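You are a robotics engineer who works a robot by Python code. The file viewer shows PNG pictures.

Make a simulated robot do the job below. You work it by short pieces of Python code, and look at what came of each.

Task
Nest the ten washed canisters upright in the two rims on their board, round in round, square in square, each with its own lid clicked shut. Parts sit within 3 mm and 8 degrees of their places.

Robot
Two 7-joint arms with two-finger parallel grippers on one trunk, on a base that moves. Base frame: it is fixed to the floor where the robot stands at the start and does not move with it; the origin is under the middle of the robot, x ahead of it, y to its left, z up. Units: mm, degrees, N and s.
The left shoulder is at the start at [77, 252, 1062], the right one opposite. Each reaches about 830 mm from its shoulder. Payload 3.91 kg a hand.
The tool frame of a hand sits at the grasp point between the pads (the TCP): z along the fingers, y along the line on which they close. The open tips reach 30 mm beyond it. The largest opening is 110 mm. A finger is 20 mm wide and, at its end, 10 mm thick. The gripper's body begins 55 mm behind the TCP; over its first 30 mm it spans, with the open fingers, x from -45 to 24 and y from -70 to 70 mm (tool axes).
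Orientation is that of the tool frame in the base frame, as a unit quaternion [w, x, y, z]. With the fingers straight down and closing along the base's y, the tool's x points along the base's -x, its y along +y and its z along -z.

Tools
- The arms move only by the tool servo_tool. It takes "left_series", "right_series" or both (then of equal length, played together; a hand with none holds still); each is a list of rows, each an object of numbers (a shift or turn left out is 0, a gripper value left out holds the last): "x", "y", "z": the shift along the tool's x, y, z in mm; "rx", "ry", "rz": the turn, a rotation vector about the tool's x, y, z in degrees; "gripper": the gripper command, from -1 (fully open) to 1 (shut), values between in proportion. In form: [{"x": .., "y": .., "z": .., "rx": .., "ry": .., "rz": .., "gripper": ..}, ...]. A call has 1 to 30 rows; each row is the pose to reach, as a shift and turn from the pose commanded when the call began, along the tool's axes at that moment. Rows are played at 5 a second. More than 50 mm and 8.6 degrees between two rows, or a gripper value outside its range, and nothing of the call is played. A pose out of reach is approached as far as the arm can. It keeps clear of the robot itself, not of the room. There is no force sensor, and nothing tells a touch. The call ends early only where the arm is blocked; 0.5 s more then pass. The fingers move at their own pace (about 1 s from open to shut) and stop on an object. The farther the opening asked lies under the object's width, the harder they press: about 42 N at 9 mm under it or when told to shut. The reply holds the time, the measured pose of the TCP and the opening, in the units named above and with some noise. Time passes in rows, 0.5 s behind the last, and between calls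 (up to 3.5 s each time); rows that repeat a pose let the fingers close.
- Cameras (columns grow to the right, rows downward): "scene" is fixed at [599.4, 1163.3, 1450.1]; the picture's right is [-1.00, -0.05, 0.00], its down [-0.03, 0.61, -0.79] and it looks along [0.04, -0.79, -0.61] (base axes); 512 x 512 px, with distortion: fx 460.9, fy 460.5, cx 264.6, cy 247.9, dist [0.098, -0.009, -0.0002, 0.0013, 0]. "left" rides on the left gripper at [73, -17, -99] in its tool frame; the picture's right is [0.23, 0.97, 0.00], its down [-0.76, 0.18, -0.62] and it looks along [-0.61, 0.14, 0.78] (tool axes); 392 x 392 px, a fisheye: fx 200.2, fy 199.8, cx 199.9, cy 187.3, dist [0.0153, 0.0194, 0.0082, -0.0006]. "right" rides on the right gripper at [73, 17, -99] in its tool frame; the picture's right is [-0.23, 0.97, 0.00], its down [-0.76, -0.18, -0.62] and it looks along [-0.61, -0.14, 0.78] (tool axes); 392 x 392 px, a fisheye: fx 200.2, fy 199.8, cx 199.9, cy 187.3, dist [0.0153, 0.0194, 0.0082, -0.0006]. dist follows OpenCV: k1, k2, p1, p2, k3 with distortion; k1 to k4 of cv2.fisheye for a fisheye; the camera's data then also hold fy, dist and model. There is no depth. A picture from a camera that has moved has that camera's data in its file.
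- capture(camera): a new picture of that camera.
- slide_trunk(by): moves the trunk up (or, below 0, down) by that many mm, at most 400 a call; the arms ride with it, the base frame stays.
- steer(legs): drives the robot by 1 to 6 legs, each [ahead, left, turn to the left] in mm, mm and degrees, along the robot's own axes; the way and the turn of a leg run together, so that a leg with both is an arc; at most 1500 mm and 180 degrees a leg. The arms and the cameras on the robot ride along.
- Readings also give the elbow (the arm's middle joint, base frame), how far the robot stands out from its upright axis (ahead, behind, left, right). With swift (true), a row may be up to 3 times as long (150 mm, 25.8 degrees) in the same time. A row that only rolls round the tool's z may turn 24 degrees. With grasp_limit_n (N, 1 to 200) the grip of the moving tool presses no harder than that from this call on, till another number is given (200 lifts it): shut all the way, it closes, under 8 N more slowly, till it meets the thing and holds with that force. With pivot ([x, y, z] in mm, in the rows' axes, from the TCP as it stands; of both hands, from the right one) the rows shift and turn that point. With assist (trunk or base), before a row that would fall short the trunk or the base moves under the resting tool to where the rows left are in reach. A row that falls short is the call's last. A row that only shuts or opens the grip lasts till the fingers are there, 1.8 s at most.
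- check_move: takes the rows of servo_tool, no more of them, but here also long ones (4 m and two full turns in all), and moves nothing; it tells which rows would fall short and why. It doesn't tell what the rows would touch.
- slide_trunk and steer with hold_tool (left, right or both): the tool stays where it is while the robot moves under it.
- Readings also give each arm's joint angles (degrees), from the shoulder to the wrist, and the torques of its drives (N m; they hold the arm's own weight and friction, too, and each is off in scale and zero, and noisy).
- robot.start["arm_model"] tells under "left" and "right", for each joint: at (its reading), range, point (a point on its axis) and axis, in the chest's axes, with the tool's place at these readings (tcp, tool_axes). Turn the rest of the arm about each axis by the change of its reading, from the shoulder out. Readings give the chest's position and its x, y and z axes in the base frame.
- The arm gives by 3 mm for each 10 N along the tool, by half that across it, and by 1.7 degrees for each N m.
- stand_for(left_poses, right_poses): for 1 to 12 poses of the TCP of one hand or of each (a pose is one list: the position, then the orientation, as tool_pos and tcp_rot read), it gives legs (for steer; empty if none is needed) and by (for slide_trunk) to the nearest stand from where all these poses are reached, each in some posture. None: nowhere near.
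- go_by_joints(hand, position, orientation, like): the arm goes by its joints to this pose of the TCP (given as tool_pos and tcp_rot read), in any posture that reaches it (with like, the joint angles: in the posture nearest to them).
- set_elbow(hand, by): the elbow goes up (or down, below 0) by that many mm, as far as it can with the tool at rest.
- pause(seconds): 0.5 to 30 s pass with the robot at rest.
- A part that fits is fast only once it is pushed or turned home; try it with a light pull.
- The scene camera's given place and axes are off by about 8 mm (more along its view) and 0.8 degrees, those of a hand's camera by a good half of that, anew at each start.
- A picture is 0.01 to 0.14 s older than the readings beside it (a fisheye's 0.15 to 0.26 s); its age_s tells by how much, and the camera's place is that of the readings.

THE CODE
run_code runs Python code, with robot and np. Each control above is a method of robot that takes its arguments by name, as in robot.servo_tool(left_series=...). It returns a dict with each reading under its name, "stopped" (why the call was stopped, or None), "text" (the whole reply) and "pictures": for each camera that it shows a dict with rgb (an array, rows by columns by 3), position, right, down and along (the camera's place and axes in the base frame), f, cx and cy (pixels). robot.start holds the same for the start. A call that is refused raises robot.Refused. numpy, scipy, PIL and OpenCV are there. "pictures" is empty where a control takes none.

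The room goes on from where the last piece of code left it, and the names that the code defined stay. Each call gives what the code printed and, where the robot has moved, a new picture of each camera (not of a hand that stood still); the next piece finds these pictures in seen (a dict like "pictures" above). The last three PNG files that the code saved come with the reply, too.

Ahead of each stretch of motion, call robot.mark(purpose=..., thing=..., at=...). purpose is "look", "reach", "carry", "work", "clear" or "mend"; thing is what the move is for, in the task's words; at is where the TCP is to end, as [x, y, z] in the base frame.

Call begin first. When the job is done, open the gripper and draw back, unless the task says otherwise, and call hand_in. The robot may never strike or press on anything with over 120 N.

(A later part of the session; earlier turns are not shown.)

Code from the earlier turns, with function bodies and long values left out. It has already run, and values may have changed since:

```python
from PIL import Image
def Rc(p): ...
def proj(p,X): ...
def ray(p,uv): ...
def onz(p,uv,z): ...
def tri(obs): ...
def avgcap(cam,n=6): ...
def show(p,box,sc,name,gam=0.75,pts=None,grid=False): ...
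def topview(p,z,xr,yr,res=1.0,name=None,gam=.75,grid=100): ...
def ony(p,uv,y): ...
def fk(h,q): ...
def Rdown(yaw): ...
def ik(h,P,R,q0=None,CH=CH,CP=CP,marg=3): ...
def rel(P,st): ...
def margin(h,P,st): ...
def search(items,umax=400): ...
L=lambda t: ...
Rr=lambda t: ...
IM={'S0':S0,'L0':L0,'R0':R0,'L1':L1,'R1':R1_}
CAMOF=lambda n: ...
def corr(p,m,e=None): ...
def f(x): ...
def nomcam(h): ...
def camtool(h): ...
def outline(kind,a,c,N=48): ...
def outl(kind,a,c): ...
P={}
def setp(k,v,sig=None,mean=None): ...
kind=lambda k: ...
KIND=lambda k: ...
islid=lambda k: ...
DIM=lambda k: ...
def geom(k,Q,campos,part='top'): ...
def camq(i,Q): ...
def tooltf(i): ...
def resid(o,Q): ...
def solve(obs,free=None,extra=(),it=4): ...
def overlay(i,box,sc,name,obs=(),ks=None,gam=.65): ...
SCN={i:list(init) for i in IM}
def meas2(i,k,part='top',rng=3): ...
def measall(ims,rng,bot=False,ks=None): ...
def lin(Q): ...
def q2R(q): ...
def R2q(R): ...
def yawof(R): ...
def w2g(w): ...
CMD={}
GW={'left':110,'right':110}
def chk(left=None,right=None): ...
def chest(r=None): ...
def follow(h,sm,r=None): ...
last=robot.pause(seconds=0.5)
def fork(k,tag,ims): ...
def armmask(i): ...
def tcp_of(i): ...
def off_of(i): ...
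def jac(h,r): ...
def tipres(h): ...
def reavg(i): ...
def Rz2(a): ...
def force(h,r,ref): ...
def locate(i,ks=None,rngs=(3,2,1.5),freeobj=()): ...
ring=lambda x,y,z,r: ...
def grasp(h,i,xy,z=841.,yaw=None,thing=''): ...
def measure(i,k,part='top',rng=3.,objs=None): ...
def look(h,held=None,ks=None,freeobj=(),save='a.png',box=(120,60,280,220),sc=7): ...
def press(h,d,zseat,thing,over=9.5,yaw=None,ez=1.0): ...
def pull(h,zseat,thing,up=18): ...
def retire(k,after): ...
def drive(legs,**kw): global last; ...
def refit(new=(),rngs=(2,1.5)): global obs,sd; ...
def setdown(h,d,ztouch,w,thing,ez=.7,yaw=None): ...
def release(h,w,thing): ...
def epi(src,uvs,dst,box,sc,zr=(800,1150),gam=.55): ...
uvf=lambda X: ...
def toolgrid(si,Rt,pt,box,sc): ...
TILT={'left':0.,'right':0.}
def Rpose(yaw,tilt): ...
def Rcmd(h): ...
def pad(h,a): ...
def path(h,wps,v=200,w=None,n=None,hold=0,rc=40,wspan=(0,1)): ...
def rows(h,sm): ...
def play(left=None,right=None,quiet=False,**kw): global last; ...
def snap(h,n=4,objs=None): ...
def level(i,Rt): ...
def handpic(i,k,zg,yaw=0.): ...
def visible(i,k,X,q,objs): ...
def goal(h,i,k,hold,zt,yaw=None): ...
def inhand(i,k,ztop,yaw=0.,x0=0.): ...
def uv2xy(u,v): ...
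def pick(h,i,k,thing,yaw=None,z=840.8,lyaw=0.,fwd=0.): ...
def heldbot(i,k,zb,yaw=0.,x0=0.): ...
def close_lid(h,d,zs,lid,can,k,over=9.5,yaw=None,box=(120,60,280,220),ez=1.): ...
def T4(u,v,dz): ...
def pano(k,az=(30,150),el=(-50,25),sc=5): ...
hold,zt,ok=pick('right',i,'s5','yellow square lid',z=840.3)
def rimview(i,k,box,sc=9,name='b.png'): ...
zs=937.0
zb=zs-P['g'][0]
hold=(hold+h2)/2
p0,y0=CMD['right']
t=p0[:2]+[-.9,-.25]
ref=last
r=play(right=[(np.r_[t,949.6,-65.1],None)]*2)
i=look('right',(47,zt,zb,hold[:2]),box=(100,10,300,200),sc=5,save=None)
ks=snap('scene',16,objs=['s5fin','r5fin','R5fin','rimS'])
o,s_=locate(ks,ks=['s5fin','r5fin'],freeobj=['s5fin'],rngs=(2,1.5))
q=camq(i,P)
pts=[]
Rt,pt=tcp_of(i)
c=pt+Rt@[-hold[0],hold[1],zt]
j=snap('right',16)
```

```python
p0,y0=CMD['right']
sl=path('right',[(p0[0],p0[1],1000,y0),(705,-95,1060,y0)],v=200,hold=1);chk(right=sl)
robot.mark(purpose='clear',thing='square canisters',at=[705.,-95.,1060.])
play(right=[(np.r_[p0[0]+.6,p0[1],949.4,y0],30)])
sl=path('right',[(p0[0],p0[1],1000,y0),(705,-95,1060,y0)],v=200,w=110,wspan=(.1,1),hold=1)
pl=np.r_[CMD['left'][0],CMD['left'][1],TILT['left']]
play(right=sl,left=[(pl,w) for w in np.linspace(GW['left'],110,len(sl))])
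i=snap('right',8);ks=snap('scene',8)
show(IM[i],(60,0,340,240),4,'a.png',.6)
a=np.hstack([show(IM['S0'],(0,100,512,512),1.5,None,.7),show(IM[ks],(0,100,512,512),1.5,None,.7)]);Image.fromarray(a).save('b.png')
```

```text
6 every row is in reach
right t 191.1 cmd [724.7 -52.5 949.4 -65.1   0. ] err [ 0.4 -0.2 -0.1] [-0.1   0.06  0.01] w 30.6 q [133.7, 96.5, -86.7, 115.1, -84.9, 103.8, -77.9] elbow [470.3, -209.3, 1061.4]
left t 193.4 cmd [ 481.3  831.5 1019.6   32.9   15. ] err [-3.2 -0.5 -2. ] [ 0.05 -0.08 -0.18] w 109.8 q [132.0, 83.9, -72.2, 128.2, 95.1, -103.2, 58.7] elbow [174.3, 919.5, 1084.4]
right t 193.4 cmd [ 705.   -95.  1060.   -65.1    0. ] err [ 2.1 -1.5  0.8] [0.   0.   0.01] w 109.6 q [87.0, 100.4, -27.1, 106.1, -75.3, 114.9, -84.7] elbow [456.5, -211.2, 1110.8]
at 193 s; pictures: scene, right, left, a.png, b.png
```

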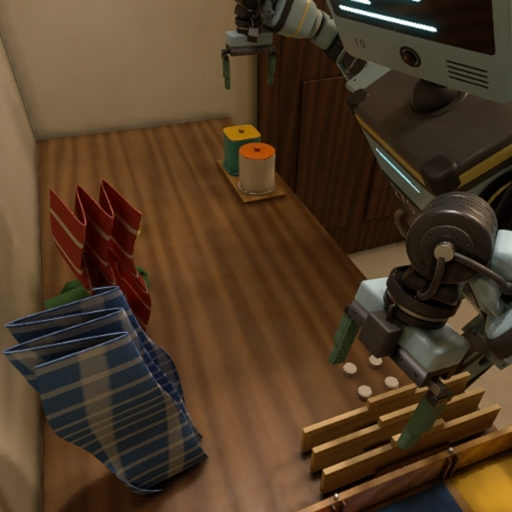

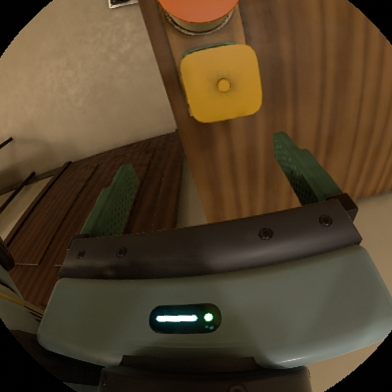

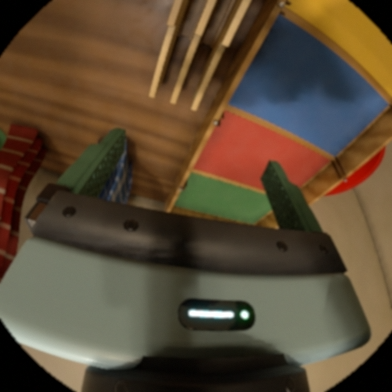

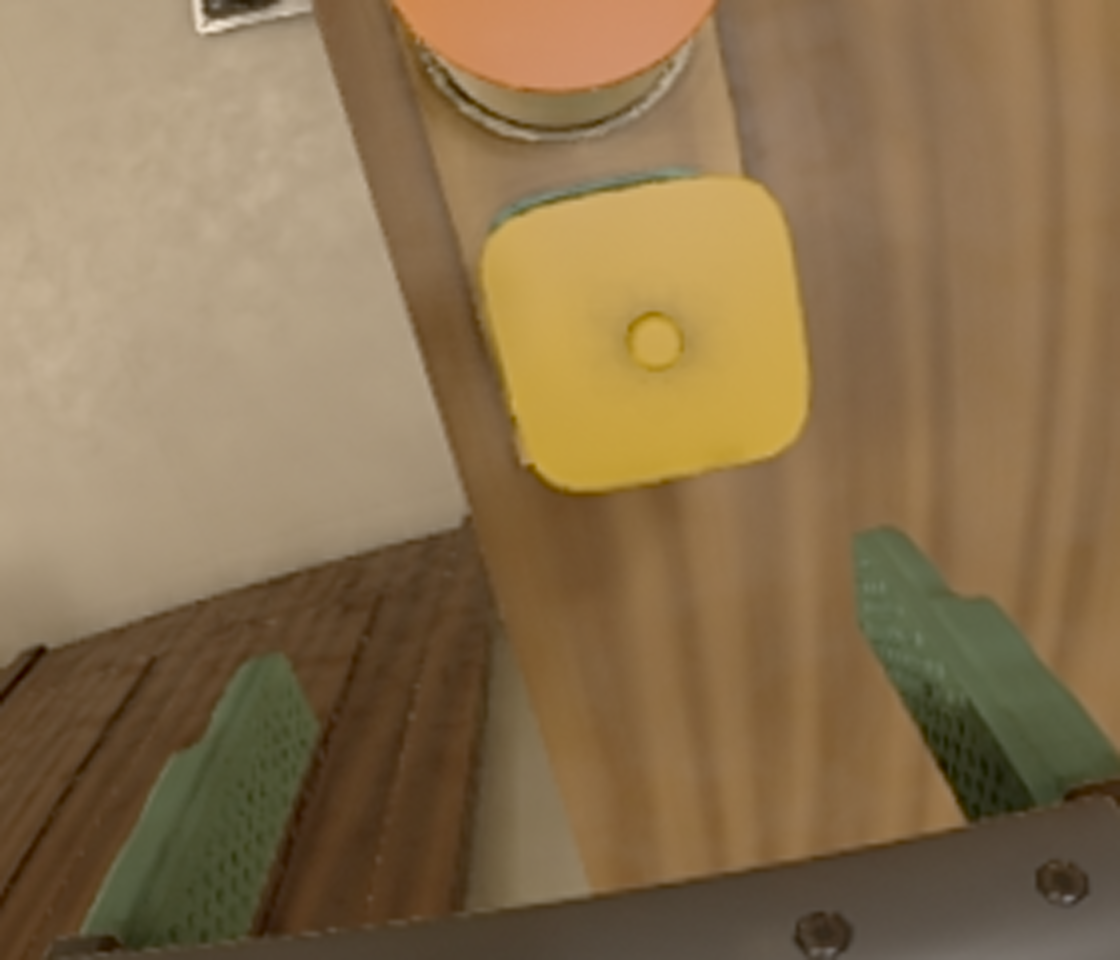

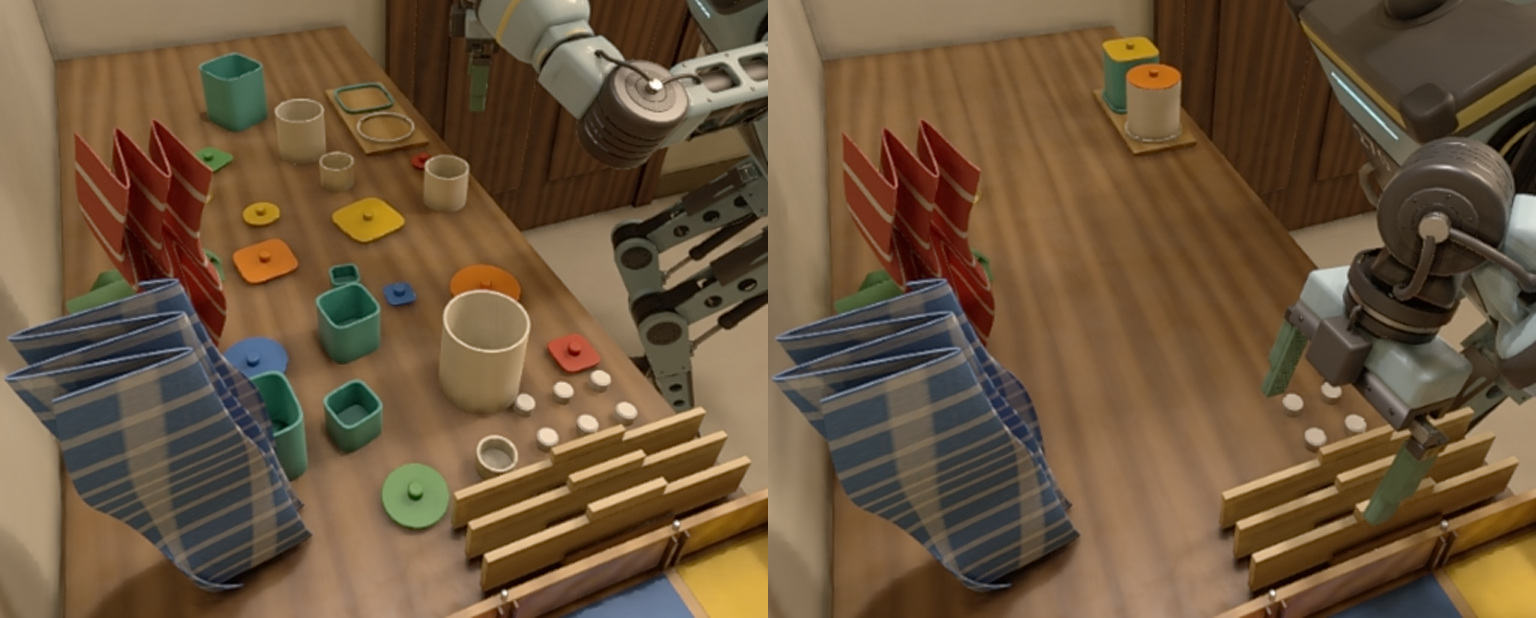

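```python
setp('p_s5fin',[726.2,-53.3,25,P['p_r5fin'][3]],[5,5,5,.3]);setp('p_r5fin',P['p_r5fin'].copy(),[5,5,.01,.3])
SCN[ks]=['s5fin','r5fin'];SCN[i]=['s5fin','r5fin'];reavg(i)
for rng in(3,2,1.5):
    o=measall([ks,i],rng);s_=solve(o,free=lambda k:k in('p_s5fin','p_r5fin','e_'+i),it=2)
print('square',P['p_s5fin'],'rim',P['p_rimS'],s_['p_s5fin']);print('round',P['p_r5fin'],'rim',P['p_rimR'],s_['p_r5fin'])
```

```text
square [726.17 -54.66  24.47 109.18] rim [725.5  -53.52  24.99   0.  ] [0.35 0.53 0.48 0.24]
round [673.65  56.85  -0.   109.8 ] rim [674.04  56.93  -0.    -0.  ] [0.36 0.53 0.01 0.24]
at 193 s; pictures: none, as the robot has not moved
```

Request:
hand_in()

```text
Handed in.
```

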